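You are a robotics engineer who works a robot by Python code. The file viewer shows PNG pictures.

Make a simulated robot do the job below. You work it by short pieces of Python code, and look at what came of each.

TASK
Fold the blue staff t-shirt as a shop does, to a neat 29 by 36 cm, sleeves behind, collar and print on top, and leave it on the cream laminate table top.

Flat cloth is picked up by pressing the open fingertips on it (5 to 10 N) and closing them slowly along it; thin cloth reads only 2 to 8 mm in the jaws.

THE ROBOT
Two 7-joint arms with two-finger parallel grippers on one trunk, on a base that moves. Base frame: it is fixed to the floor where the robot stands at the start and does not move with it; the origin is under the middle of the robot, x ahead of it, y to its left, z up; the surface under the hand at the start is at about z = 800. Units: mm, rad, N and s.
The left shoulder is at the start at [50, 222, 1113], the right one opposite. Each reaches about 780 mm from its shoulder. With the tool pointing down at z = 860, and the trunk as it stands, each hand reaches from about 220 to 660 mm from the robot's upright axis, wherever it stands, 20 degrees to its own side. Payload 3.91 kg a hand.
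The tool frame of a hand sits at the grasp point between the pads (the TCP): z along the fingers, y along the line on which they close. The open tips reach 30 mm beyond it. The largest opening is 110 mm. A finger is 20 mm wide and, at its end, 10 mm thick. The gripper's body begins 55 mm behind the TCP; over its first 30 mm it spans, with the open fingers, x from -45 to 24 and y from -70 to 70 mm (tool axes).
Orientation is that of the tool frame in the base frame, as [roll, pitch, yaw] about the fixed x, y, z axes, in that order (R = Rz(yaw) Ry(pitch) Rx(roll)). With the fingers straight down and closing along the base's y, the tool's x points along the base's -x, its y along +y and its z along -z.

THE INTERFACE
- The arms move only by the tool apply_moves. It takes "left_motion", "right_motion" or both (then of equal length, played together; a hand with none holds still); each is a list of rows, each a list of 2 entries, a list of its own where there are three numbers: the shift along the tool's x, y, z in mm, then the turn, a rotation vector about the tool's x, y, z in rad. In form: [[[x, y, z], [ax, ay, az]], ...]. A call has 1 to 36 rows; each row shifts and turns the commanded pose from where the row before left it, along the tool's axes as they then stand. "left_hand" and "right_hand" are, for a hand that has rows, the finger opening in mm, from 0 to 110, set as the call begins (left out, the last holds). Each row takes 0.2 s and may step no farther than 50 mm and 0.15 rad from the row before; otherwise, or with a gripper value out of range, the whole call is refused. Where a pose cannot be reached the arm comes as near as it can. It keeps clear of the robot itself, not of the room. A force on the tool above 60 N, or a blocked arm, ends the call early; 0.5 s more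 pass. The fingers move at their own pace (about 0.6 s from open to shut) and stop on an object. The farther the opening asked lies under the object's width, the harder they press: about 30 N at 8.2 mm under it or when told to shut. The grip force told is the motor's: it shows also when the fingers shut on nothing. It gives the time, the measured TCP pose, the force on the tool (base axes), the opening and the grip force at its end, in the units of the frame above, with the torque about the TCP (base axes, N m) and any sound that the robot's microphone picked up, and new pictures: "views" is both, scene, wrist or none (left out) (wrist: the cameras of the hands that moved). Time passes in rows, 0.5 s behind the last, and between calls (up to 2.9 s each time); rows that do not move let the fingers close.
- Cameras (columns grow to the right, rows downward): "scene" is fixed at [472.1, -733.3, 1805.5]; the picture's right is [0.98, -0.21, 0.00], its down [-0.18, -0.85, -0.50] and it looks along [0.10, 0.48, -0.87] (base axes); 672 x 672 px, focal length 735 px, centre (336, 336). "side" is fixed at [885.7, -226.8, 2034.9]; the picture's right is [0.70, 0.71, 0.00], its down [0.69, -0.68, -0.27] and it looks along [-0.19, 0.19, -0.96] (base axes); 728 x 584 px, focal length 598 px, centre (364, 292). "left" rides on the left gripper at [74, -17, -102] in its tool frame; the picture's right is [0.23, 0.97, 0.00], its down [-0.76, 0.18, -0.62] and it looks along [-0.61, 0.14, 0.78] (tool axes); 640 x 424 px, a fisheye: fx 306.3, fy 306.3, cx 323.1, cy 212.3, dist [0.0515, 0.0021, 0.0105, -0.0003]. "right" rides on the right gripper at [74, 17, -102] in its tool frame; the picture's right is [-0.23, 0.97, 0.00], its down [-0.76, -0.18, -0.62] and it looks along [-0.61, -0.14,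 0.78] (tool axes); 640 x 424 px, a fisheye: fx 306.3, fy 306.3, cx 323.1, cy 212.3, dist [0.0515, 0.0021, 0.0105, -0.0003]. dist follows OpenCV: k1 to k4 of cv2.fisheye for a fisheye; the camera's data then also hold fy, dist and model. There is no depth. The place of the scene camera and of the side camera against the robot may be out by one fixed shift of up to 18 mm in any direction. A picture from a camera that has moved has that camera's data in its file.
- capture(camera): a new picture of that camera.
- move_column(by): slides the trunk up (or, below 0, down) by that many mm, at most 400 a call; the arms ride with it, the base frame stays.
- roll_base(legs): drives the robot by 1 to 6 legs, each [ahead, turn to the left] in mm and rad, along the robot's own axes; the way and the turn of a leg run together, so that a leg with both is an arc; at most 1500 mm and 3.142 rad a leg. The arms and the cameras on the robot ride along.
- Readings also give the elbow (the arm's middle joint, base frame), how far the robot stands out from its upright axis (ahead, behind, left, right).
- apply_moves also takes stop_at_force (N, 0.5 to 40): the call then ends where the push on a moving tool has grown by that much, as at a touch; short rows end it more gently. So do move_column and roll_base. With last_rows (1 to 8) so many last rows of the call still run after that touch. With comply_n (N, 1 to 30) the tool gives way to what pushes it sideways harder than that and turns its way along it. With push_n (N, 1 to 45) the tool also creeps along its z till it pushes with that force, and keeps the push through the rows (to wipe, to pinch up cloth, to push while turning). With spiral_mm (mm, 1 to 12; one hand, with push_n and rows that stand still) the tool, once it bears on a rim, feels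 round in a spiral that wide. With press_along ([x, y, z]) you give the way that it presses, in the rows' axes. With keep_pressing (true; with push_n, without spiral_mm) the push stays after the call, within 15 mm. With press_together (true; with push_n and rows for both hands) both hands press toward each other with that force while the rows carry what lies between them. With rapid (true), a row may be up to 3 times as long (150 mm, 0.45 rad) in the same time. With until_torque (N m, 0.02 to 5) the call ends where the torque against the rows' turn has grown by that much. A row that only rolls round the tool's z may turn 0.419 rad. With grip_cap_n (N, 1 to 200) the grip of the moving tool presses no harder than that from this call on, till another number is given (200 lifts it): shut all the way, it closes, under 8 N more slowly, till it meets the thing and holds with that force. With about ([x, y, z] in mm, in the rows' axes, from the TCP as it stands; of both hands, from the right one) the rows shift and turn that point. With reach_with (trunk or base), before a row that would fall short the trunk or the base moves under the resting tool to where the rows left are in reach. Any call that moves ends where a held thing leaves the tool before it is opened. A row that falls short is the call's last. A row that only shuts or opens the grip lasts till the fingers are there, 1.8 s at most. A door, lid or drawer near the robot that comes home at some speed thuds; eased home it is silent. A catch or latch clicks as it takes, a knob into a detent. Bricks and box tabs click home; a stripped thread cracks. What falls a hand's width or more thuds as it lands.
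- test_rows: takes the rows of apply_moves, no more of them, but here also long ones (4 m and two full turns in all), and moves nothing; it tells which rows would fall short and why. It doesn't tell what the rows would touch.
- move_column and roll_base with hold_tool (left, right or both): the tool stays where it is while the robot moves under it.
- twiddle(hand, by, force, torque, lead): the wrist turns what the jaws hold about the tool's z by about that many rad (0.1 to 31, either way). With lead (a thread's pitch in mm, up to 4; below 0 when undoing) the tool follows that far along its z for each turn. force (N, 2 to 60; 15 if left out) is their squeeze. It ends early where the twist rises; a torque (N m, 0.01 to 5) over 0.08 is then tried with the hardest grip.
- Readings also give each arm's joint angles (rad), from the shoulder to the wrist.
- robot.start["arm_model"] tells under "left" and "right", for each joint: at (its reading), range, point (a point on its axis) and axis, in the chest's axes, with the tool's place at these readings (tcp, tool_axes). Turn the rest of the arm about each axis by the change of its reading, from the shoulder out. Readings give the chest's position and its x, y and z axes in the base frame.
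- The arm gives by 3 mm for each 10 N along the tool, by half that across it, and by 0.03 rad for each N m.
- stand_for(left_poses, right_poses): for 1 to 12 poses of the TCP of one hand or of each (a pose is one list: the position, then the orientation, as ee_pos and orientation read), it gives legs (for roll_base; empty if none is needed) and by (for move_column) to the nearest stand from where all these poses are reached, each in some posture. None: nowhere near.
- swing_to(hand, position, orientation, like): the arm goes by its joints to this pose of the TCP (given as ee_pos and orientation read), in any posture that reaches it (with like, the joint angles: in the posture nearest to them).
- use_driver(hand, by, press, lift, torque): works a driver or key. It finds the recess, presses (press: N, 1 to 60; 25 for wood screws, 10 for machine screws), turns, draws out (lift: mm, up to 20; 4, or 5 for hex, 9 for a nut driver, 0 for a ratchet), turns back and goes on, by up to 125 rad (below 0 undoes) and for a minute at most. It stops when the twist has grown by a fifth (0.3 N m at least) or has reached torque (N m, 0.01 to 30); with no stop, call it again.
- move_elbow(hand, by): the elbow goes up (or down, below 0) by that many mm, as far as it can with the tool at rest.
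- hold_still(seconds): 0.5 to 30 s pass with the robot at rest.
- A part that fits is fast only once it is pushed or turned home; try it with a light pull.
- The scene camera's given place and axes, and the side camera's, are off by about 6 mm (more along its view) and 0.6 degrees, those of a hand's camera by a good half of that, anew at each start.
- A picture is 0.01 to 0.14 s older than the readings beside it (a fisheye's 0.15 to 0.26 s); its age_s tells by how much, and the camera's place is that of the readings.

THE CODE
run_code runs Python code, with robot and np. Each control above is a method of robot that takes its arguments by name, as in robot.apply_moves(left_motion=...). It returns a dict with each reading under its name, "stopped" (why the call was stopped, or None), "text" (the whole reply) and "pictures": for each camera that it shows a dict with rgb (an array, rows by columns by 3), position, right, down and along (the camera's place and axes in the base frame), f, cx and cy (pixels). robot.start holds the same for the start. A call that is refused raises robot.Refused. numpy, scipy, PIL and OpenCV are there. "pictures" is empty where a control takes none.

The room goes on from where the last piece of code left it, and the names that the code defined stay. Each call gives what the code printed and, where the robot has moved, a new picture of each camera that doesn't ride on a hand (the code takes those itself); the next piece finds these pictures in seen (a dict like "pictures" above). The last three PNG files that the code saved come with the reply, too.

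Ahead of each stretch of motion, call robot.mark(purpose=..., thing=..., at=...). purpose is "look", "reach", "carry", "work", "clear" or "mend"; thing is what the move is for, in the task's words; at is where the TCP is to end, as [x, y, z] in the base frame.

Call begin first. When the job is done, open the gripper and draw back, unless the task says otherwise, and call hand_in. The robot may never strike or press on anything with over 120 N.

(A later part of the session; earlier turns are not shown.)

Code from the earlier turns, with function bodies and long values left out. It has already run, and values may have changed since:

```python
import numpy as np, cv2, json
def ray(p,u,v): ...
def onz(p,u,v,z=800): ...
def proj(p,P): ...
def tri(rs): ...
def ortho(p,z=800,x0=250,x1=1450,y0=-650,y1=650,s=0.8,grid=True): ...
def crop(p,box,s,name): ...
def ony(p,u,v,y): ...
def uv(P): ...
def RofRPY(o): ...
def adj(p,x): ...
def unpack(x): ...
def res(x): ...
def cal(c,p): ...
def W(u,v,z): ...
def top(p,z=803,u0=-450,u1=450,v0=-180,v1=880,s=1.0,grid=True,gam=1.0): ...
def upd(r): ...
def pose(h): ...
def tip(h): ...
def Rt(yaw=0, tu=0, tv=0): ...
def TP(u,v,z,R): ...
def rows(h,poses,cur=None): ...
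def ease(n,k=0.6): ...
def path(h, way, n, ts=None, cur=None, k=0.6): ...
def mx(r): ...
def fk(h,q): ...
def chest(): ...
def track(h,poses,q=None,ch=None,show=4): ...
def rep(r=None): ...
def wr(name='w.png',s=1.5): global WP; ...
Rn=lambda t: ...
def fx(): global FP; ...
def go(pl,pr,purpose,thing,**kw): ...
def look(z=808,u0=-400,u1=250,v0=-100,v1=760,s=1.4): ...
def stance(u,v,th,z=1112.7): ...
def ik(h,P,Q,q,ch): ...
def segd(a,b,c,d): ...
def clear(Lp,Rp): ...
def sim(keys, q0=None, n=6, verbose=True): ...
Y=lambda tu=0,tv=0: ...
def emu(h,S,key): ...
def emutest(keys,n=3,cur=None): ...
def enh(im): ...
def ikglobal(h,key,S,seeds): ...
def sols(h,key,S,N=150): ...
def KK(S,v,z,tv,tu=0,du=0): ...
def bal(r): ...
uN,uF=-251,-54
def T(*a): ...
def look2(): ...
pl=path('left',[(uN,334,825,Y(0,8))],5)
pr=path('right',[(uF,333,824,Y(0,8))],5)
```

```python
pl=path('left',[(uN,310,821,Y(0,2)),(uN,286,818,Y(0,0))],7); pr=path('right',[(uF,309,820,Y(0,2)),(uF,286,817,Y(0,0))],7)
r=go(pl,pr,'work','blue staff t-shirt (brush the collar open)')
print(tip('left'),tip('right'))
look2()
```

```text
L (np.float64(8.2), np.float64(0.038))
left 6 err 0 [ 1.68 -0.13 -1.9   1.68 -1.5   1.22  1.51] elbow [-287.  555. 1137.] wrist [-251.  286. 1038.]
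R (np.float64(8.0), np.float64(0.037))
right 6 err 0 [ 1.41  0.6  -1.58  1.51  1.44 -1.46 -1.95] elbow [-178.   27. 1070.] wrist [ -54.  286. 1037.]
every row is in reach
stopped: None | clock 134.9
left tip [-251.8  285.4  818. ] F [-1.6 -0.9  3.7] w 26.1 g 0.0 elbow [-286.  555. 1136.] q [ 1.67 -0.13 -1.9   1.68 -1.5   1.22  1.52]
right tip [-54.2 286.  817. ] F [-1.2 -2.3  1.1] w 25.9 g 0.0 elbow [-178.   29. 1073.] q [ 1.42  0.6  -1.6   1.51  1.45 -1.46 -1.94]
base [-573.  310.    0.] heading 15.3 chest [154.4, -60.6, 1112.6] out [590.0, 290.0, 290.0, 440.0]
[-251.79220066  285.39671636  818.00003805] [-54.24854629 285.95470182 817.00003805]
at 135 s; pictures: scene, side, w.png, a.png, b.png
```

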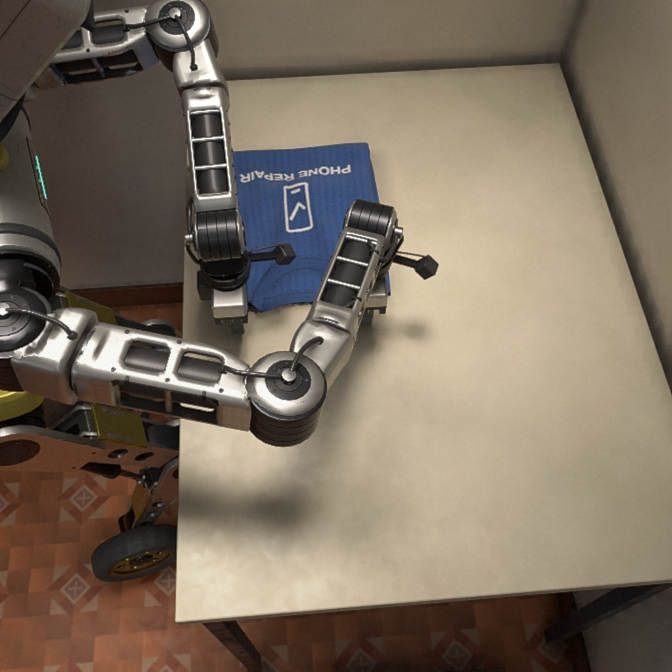

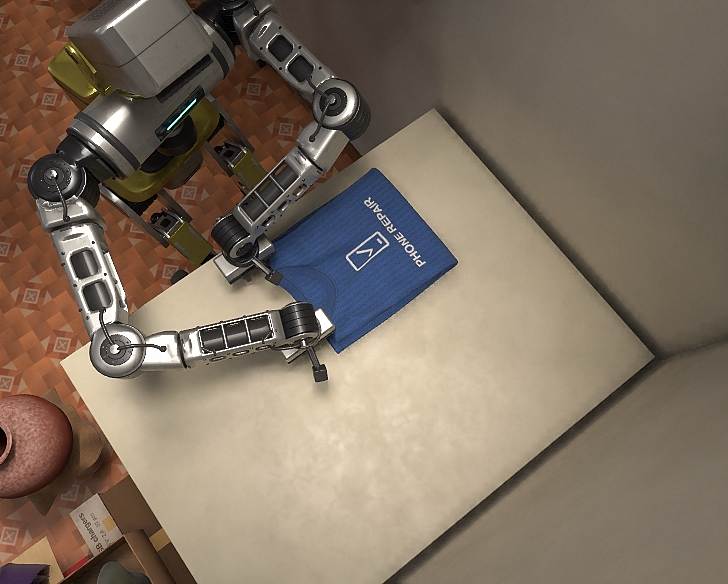

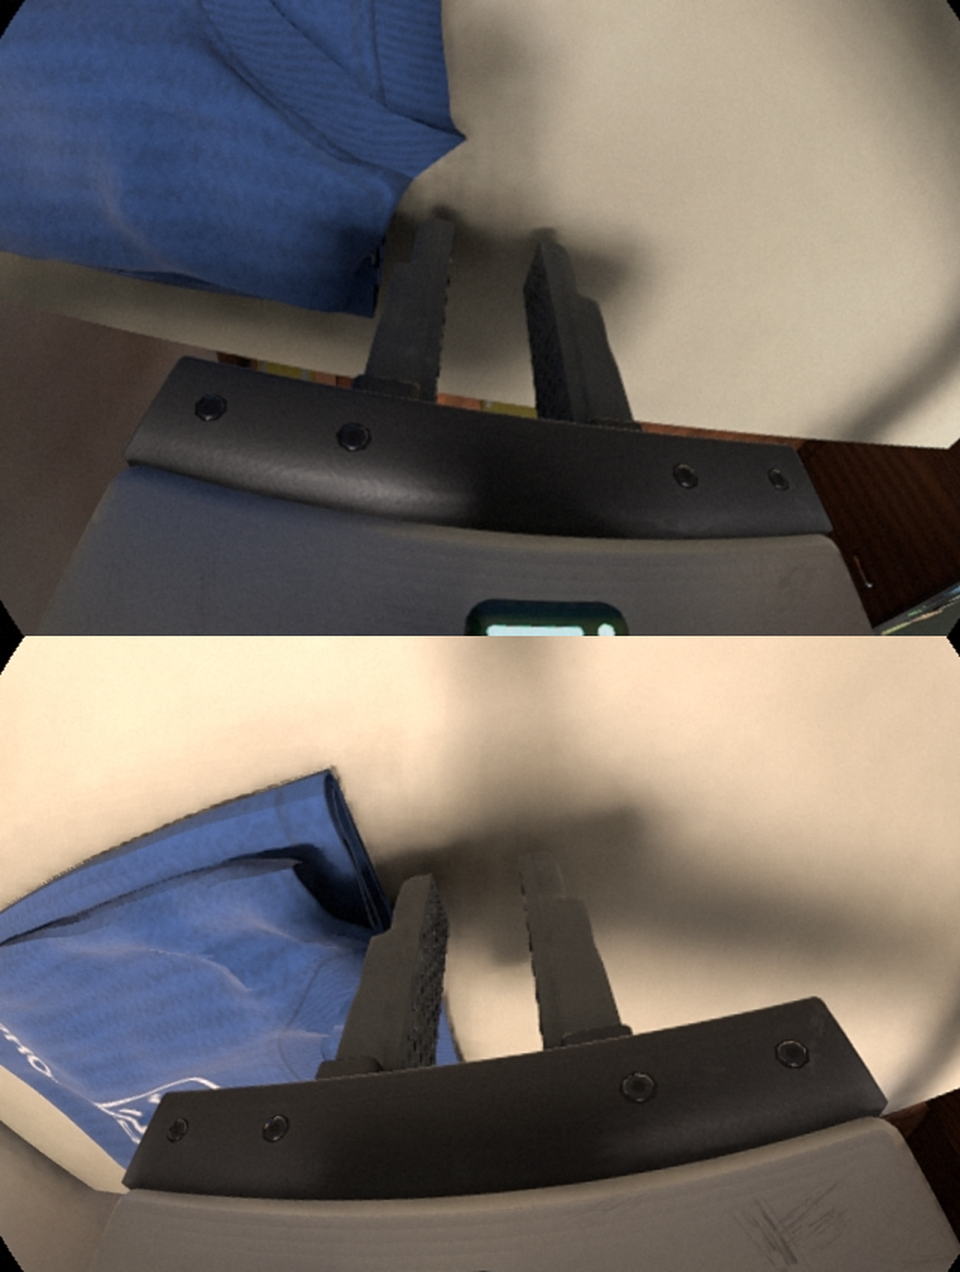

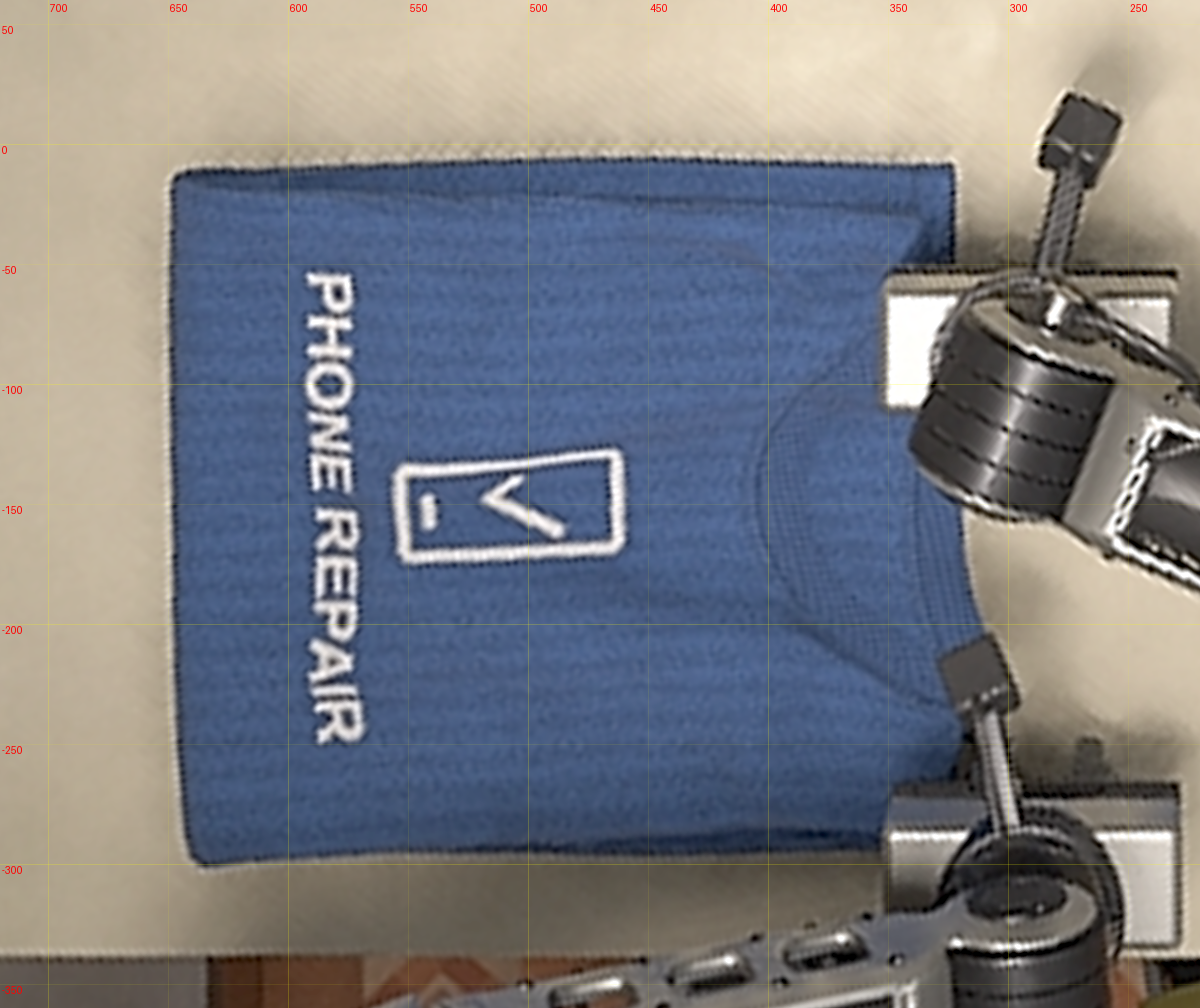

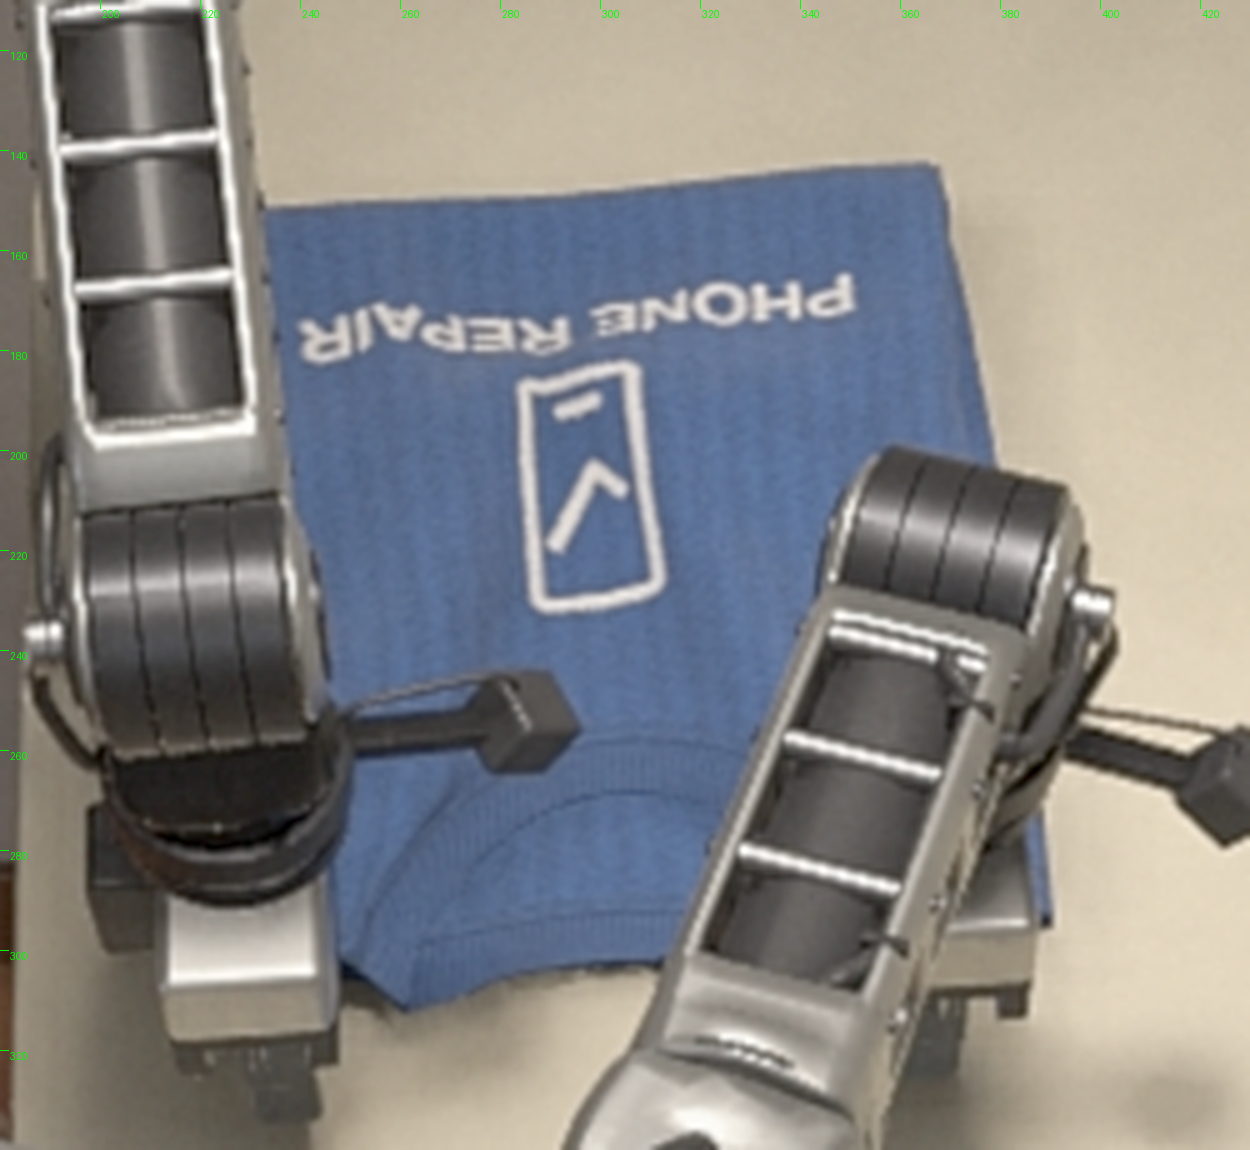

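```python
def cg(p,box,s,name,g=0.6):
    q=dict(p); q['rgb']=((p['rgb']/255.)**g*255).astype(np.uint8); crop(q,box,s,name)
cg(WP['right'],(100,70,320,300),5,'a.png',0.7)
cg(WP['left'],(100,20,340,240),5,'b.png',0.55)
```

```text
at 135 s; pictures: a.png, b.png
```

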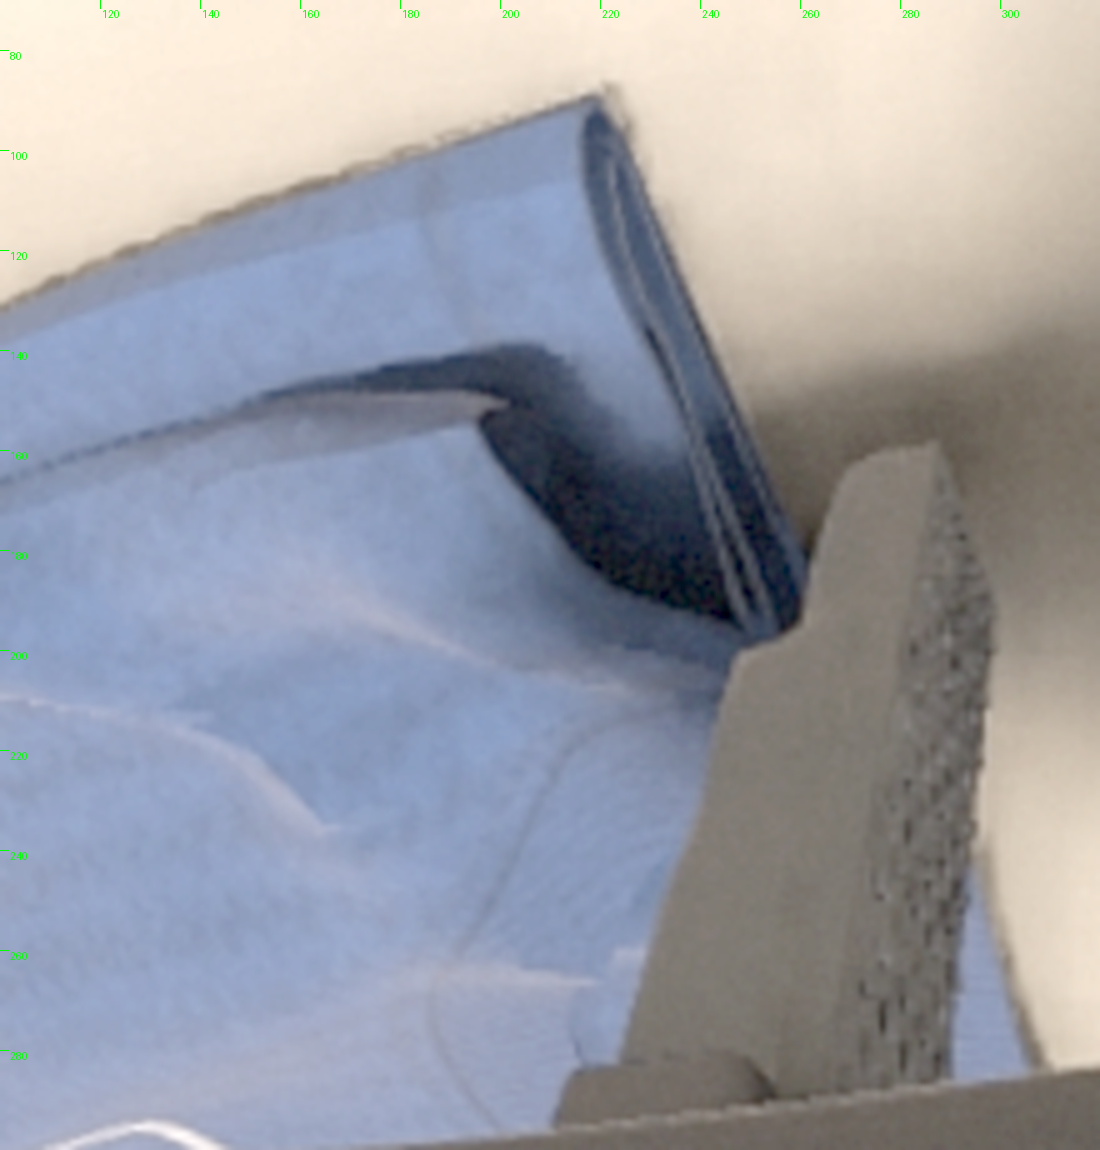

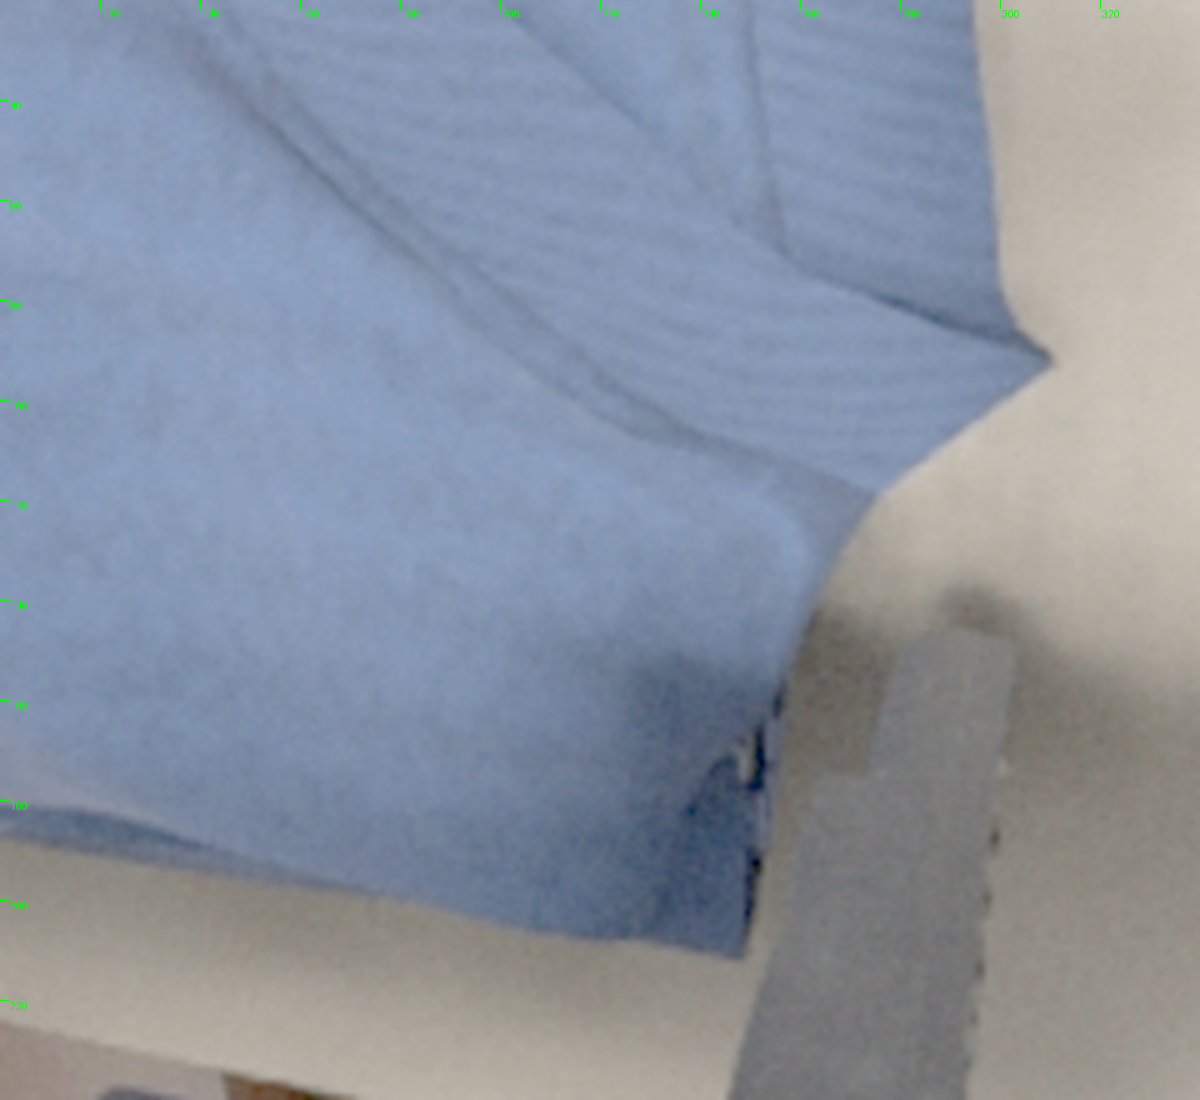

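```python
wl=[(uN-3,272,850,Y(0,0)),(uN-30,255,940,Y(0,-5))]; wrr=[(uF-6,266,850,Y(0,0)),(uF-70,130,940,Y(0,0))]
pl=path('left',wl,9,ts=[0.3,1]); pr=path('right',wrr,9,ts=[0.3,1])
S=(-573,310,15.3)
track('left',pl,show=3); track('right',pr,show=3)
print(robot.test_rows(left_motion=rows('left',pl),right_motion=rows('right',pr))['text'])
print(mx(rows('left',pl)),mx(rows('right',pr)))
```

```text
left 2 err 0 [ 1.72 -0.16 -1.84  1.67 -1.45  1.27  1.52] elbow [-288.  547. 1151.] wrist [-254.  272. 1069.]
left 5 err 0 [ 1.8  -0.13 -1.72  1.73 -1.37  1.31  1.55] elbow [-292.  553. 1175.] wrist [-266.  271. 1120.]
left 8 err 0 [ 1.86 -0.1  -1.63  1.78 -1.31  1.34  1.58] elbow [-298.  560. 1194.] wrist [-281.  274. 1159.]
right 2 err 0 [ 1.47  0.67 -1.57  1.6   1.49 -1.51 -1.94] elbow [-183.    7. 1088.] wrist [ -60.  267. 1069.]
right 5 err 0 [ 1.56  0.91 -1.52  1.83  1.57 -1.61 -1.95] elbow [-213.  -58. 1110.] wrist [ -88.  202. 1121.]
right 8 err 0 [ 1.63  1.18 -1.47  2.03  1.66 -1.7  -2.02] elbow [-266. -119. 1122.] wrist [-124.  130. 1160.]
every row is in reach
(np.float64(18.8), np.float64(0.018)) (np.float64(35.8), np.float64(0.004))
at 135 s; pictures: scene, side
```

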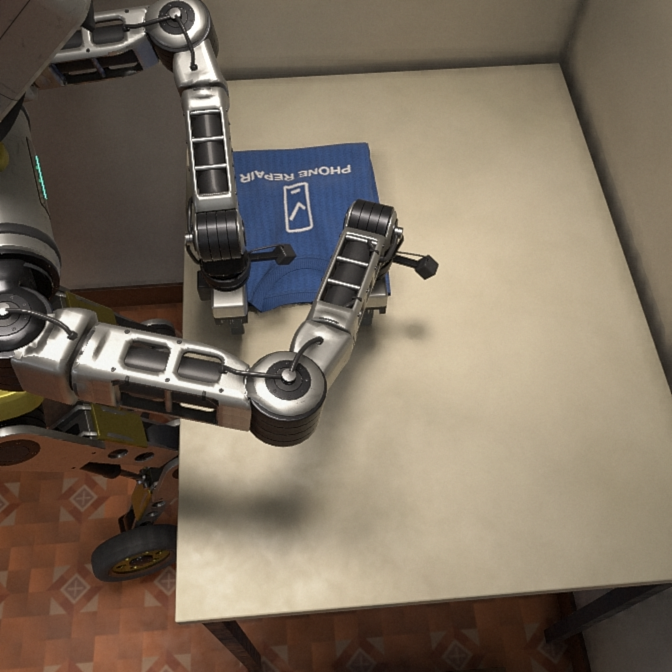

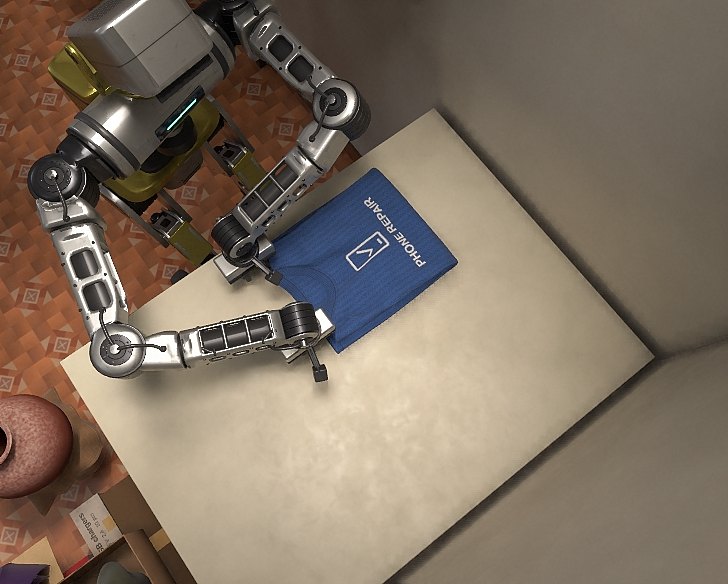

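```python
r=go(pl,pr,'clear','blue staff t-shirt',left_hand=40,right_hand=40)
print(tip('left'),tip('right'))
fx(); wr(); top(FP['side'],z=810,u0=-360,u1=60,v0=220,v1=720,s=2.4,gam=.8).save('a.png'); top(FP['scene'],z=810,u0=-360,u1=60,v0=220,v1=720,s=2.4,gam=.8).save('b.png')
```

```text
L (np.float64(18.8), np.float64(0.018))
left 6 err 0 [ 1.82 -0.12 -1.68  1.75 -1.35  1.33  1.56] elbow [-294.  556. 1183.] wrist [-272.  272. 1136.]
left 8 err 0 [ 1.86 -0.1  -1.63  1.78 -1.31  1.34  1.58] elbow [-298.  560. 1194.] wrist [-281.  274. 1159.]
R (np.float64(35.8), np.float64(0.004))
right 6 err 0 [ 1.58  1.02 -1.5   1.92  1.6  -1.64 -1.97] elbow [-232.  -84. 1116.] wrist [-102.  173. 1137.]
right 8 err 0 [ 1.63  1.18 -1.47  2.03  1.66 -1.7  -2.02] elbow [-266. -119. 1122.] wrist [-124.  130. 1160.]
every row is in reach
stopped: None | clock 137.2
left tip [-280.9  256.2  940. ] F [-2.  -1.1  3.9] w 40.1 g 0.2 elbow [-297.  562. 1196.] q [ 1.85 -0.09 -1.63  1.79 -1.32  1.33  1.58]
right tip [-124.1  130.   940.4] F [-1.9 -2.3  0.4] w 39.8 g 0.0 elbow [-266. -119. 1122.] q [ 1.6   1.18 -1.45  2.03  1.65 -1.7  -2.02]
base [-573.  310.    0.] heading 15.3 chest [154.5, -60.6, 1115.9] out [480.0, 290.0, 290.0, 550.0]
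[-280.92787338  256.15031214  940.02888253] [-124.10285028  130.01412562  940.40003805]
at 137 s; pictures: scene, side, w.png, a.png, b.png
```

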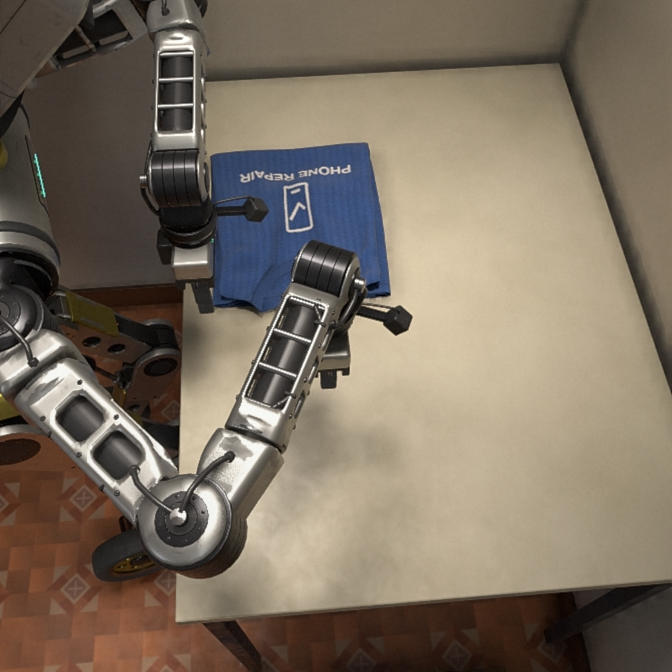

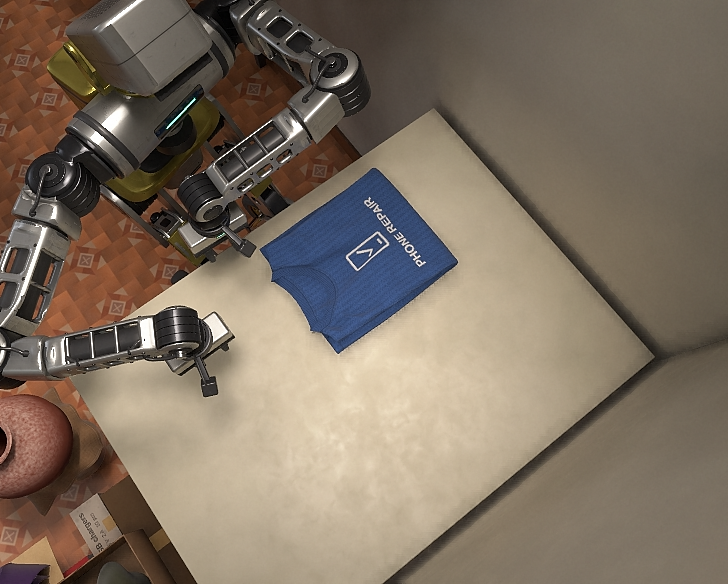

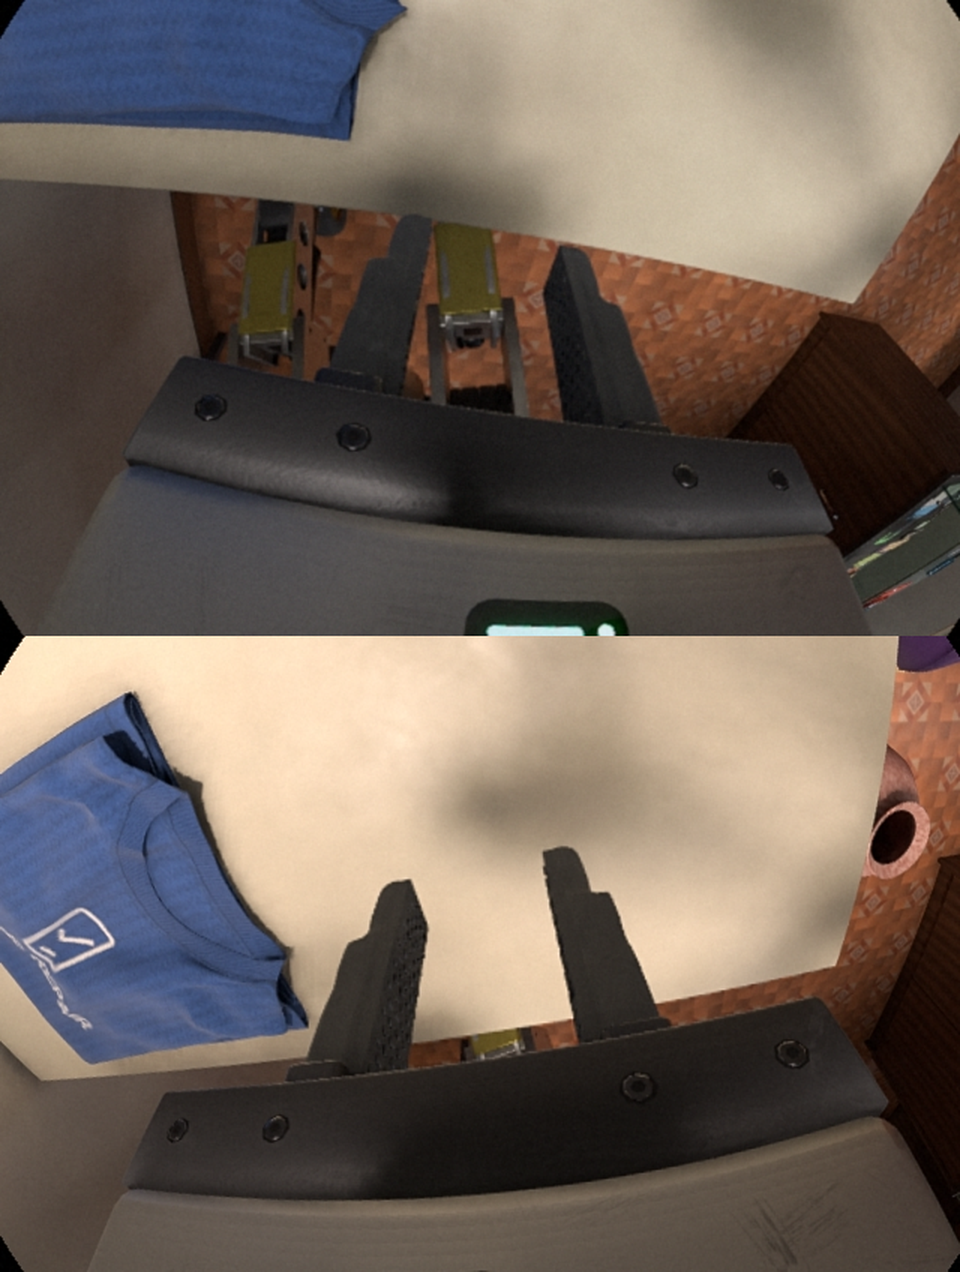

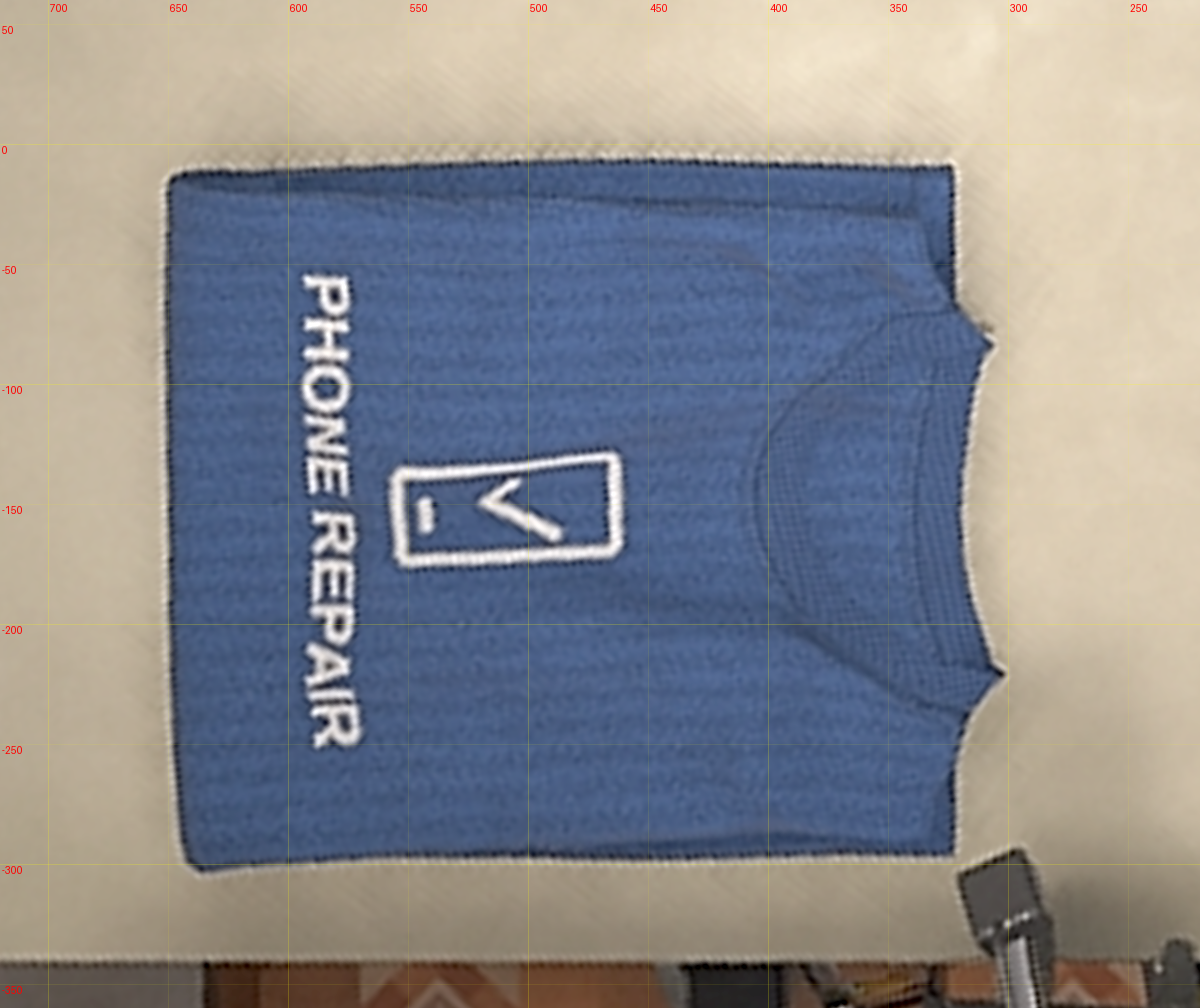

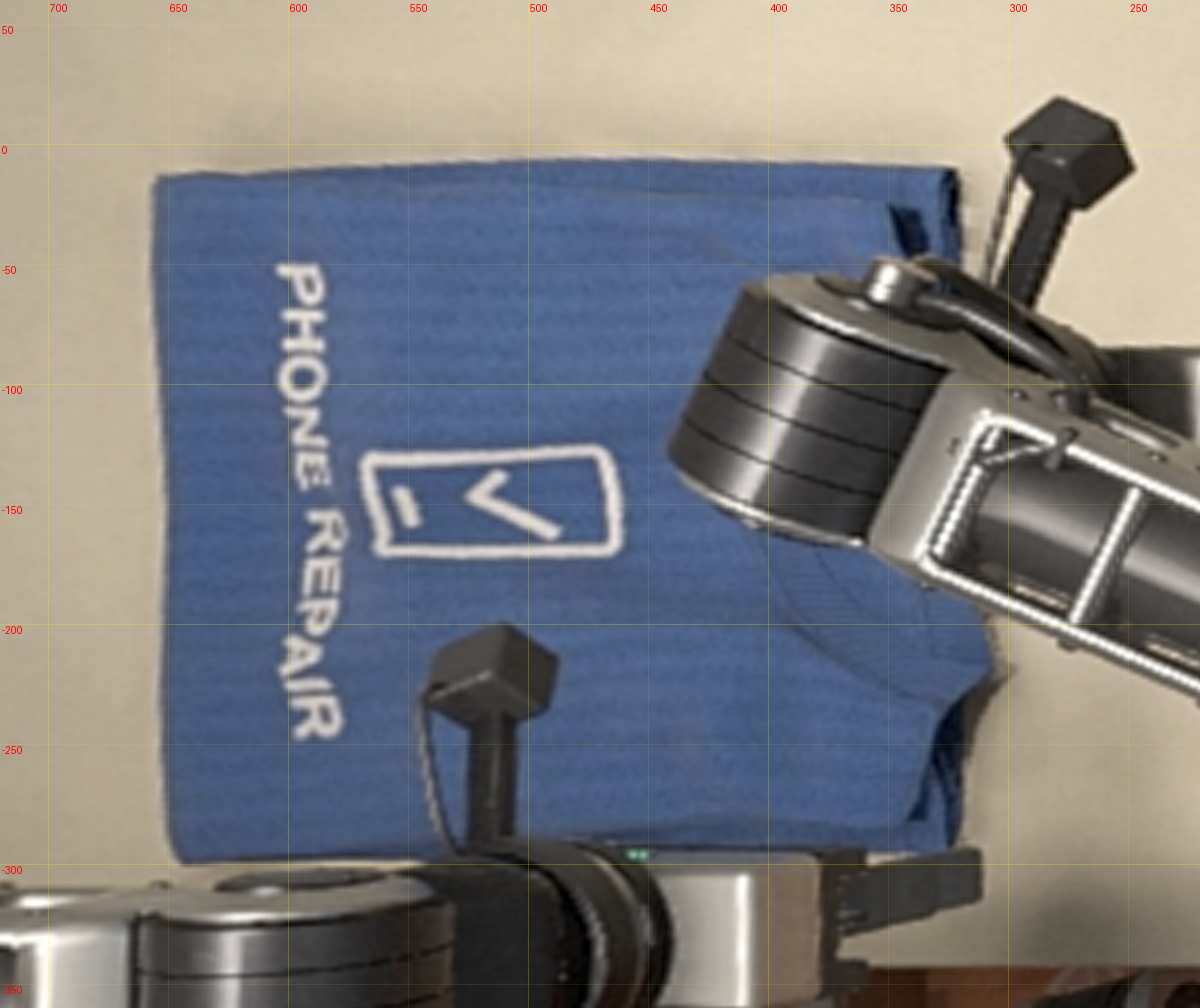

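```python
def outline(p,z,u0,u1,v0,v1,s=2):
    im=np.array(top(p,z=z,u0=u0,u1=u1,v0=v0,v1=v1,s=s,grid=False)).astype(float)
    b=im[...,2]-im[...,0]
    m=(b>8).astype(np.uint8)
    m=cv2.morphologyEx(m,cv2.MORPH_CLOSE,np.ones((3,3),np.uint8))
    n,l,st,_=cv2.connectedComponentsWithStats(m); k=1+np.argmax(st[1:,4]); m=(l==k).astype(np.uint8)
    c=max(cv2.findContours(m,cv2.RETR_EXTERNAL,cv2.CHAIN_APPROX_NONE)[0],key=len)
    f=np.zeros_like(m); cv2.drawContours(f,[c],-1,1,-1)
    (cx,cy),(w,h),a=cv2.minAreaRect(c)
    ys,xs=np.nonzero(f); U=u1-ys/s; V=v1-xs/s
    print('rect',round(w/s,1),round(h/s,1),'ang',round(a,1),'fill',round(f.sum()/(w*h),3),'u',U.min(),U.max(),'v',V.min(),V.max())
    return U,V
fx()
U,V=outline(FP['side'],810,-340,60,220,720)
for u in range(-290,-10,20):
    k=np.abs(U-u)<1; print(u,V[k].min(),V[k].max(),V[k].max()-V[k].min())
for v in range(330,650,40):
    k=np.abs(V-v)<1; print('v',v,U[k].min(),U[k].max(),U[k].max()-U[k].min())
p0=cal('side',robot.start['pictures']['side'])
U0,V0=outline(p0,803,-450,450,-180,880,1)
top(p0,z=803).save('a.png')
cg(WP['right'],(0,20,230,300),4,'b.png',0.9)
```

```text
rect 292.6 344.6 ang 88.9 fill 0.948 u -302.0 -6.5 v 304.0 650.5
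-290 323.0 643.5 320.5
-270 323.0 645.5 322.5
-250 320.0 647.0 327.0
-230 310.0 648.0 338.0
-210 309.0 648.5 339.5
-190 315.5 649.0 333.5
-170 319.0 649.0 330.0
-150 319.5 649.0 329.5
-130 318.0 650.0 332.0
-110 315.5 650.0 334.5
-90 311.0 650.0 339.0
-70 318.5 650.5 332.0
-50 323.0 650.0 327.0
-30 323.0 649.5 326.5
v 330 -296.5 -9.5 287.0
v 370 -295.0 -9.0 286.0
v 410 -297.0 -8.0 289.0
v 450 -297.0 -6.5 290.5
v 490 -296.5 -7.5 289.0
v 530 -296.5 -8.5 288.0
v 570 -297.5 -10.5 287.0
v 610 -300.0 -12.0 288.0
rect 734.0 701.0 ang 90.0 fill 0.713 u -356.0 378.0 v -2.0 699.0
at 137 s; pictures: a.png, b.png
```

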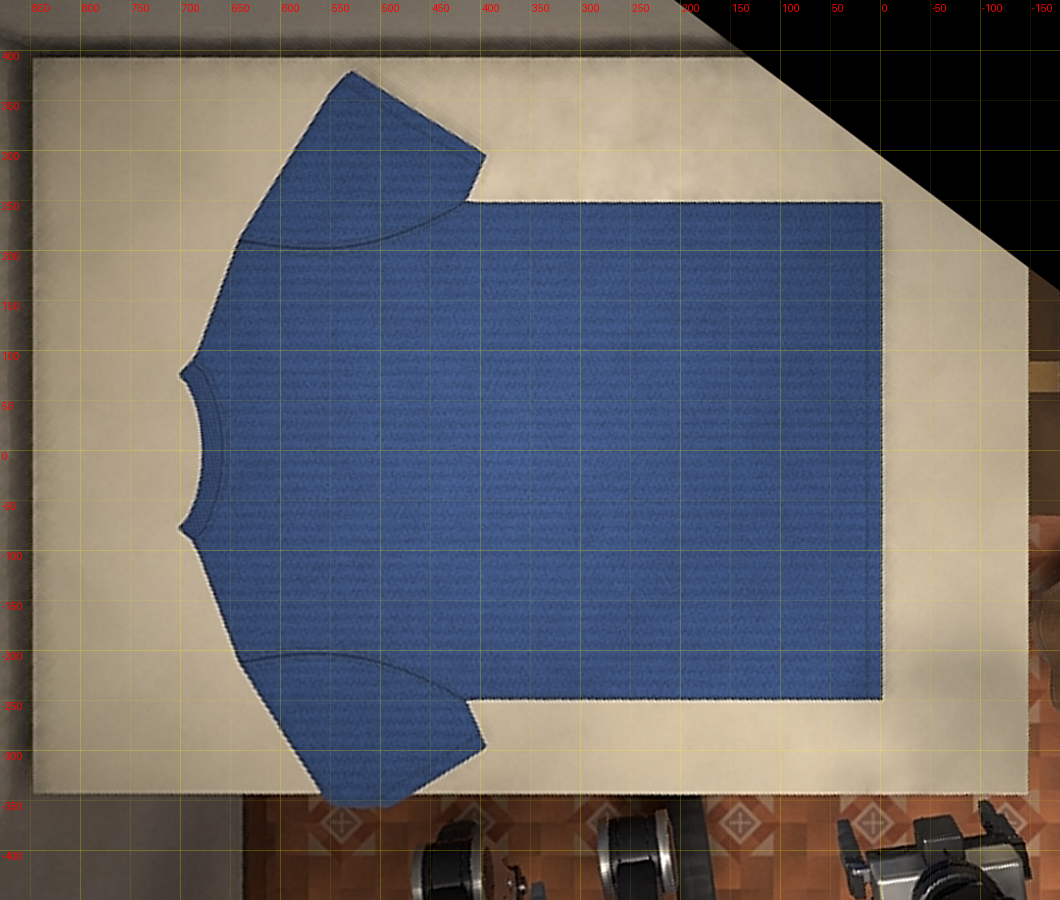

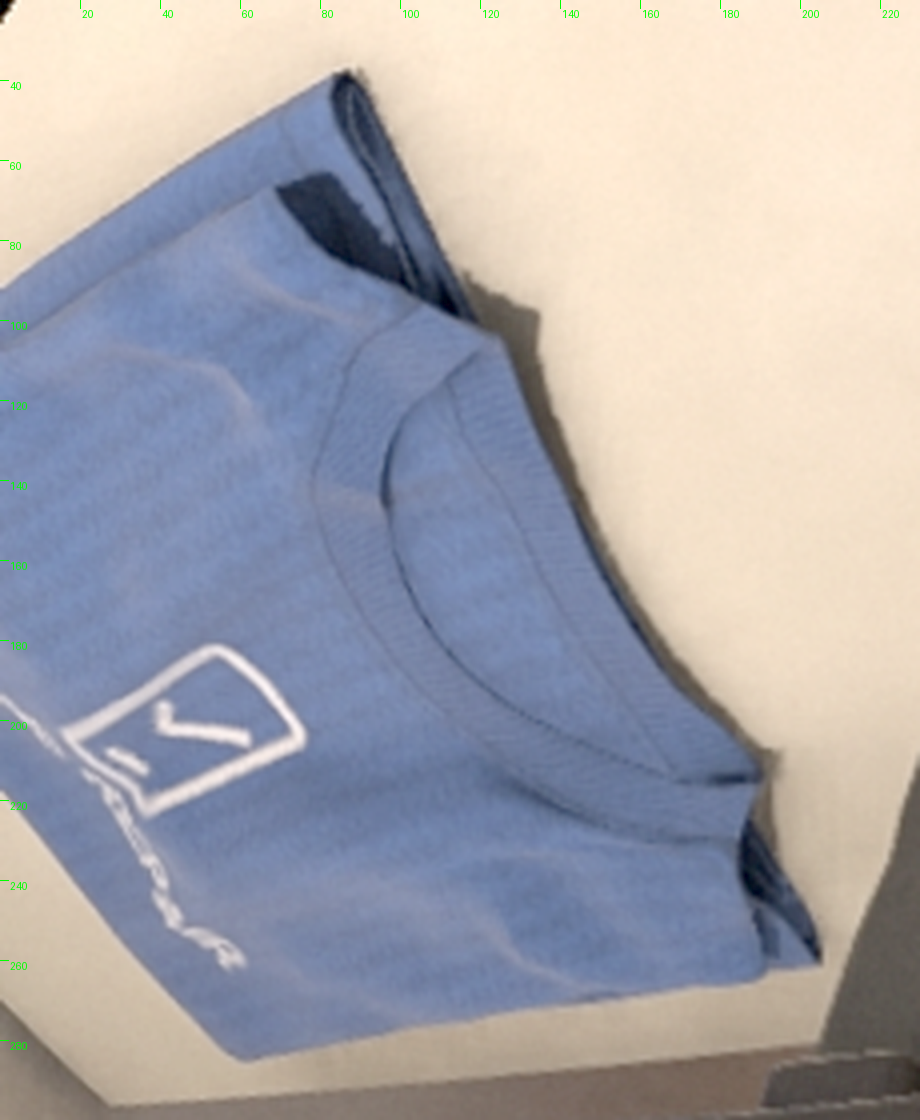

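Request:
hand_in()

```text
Handed in.
```

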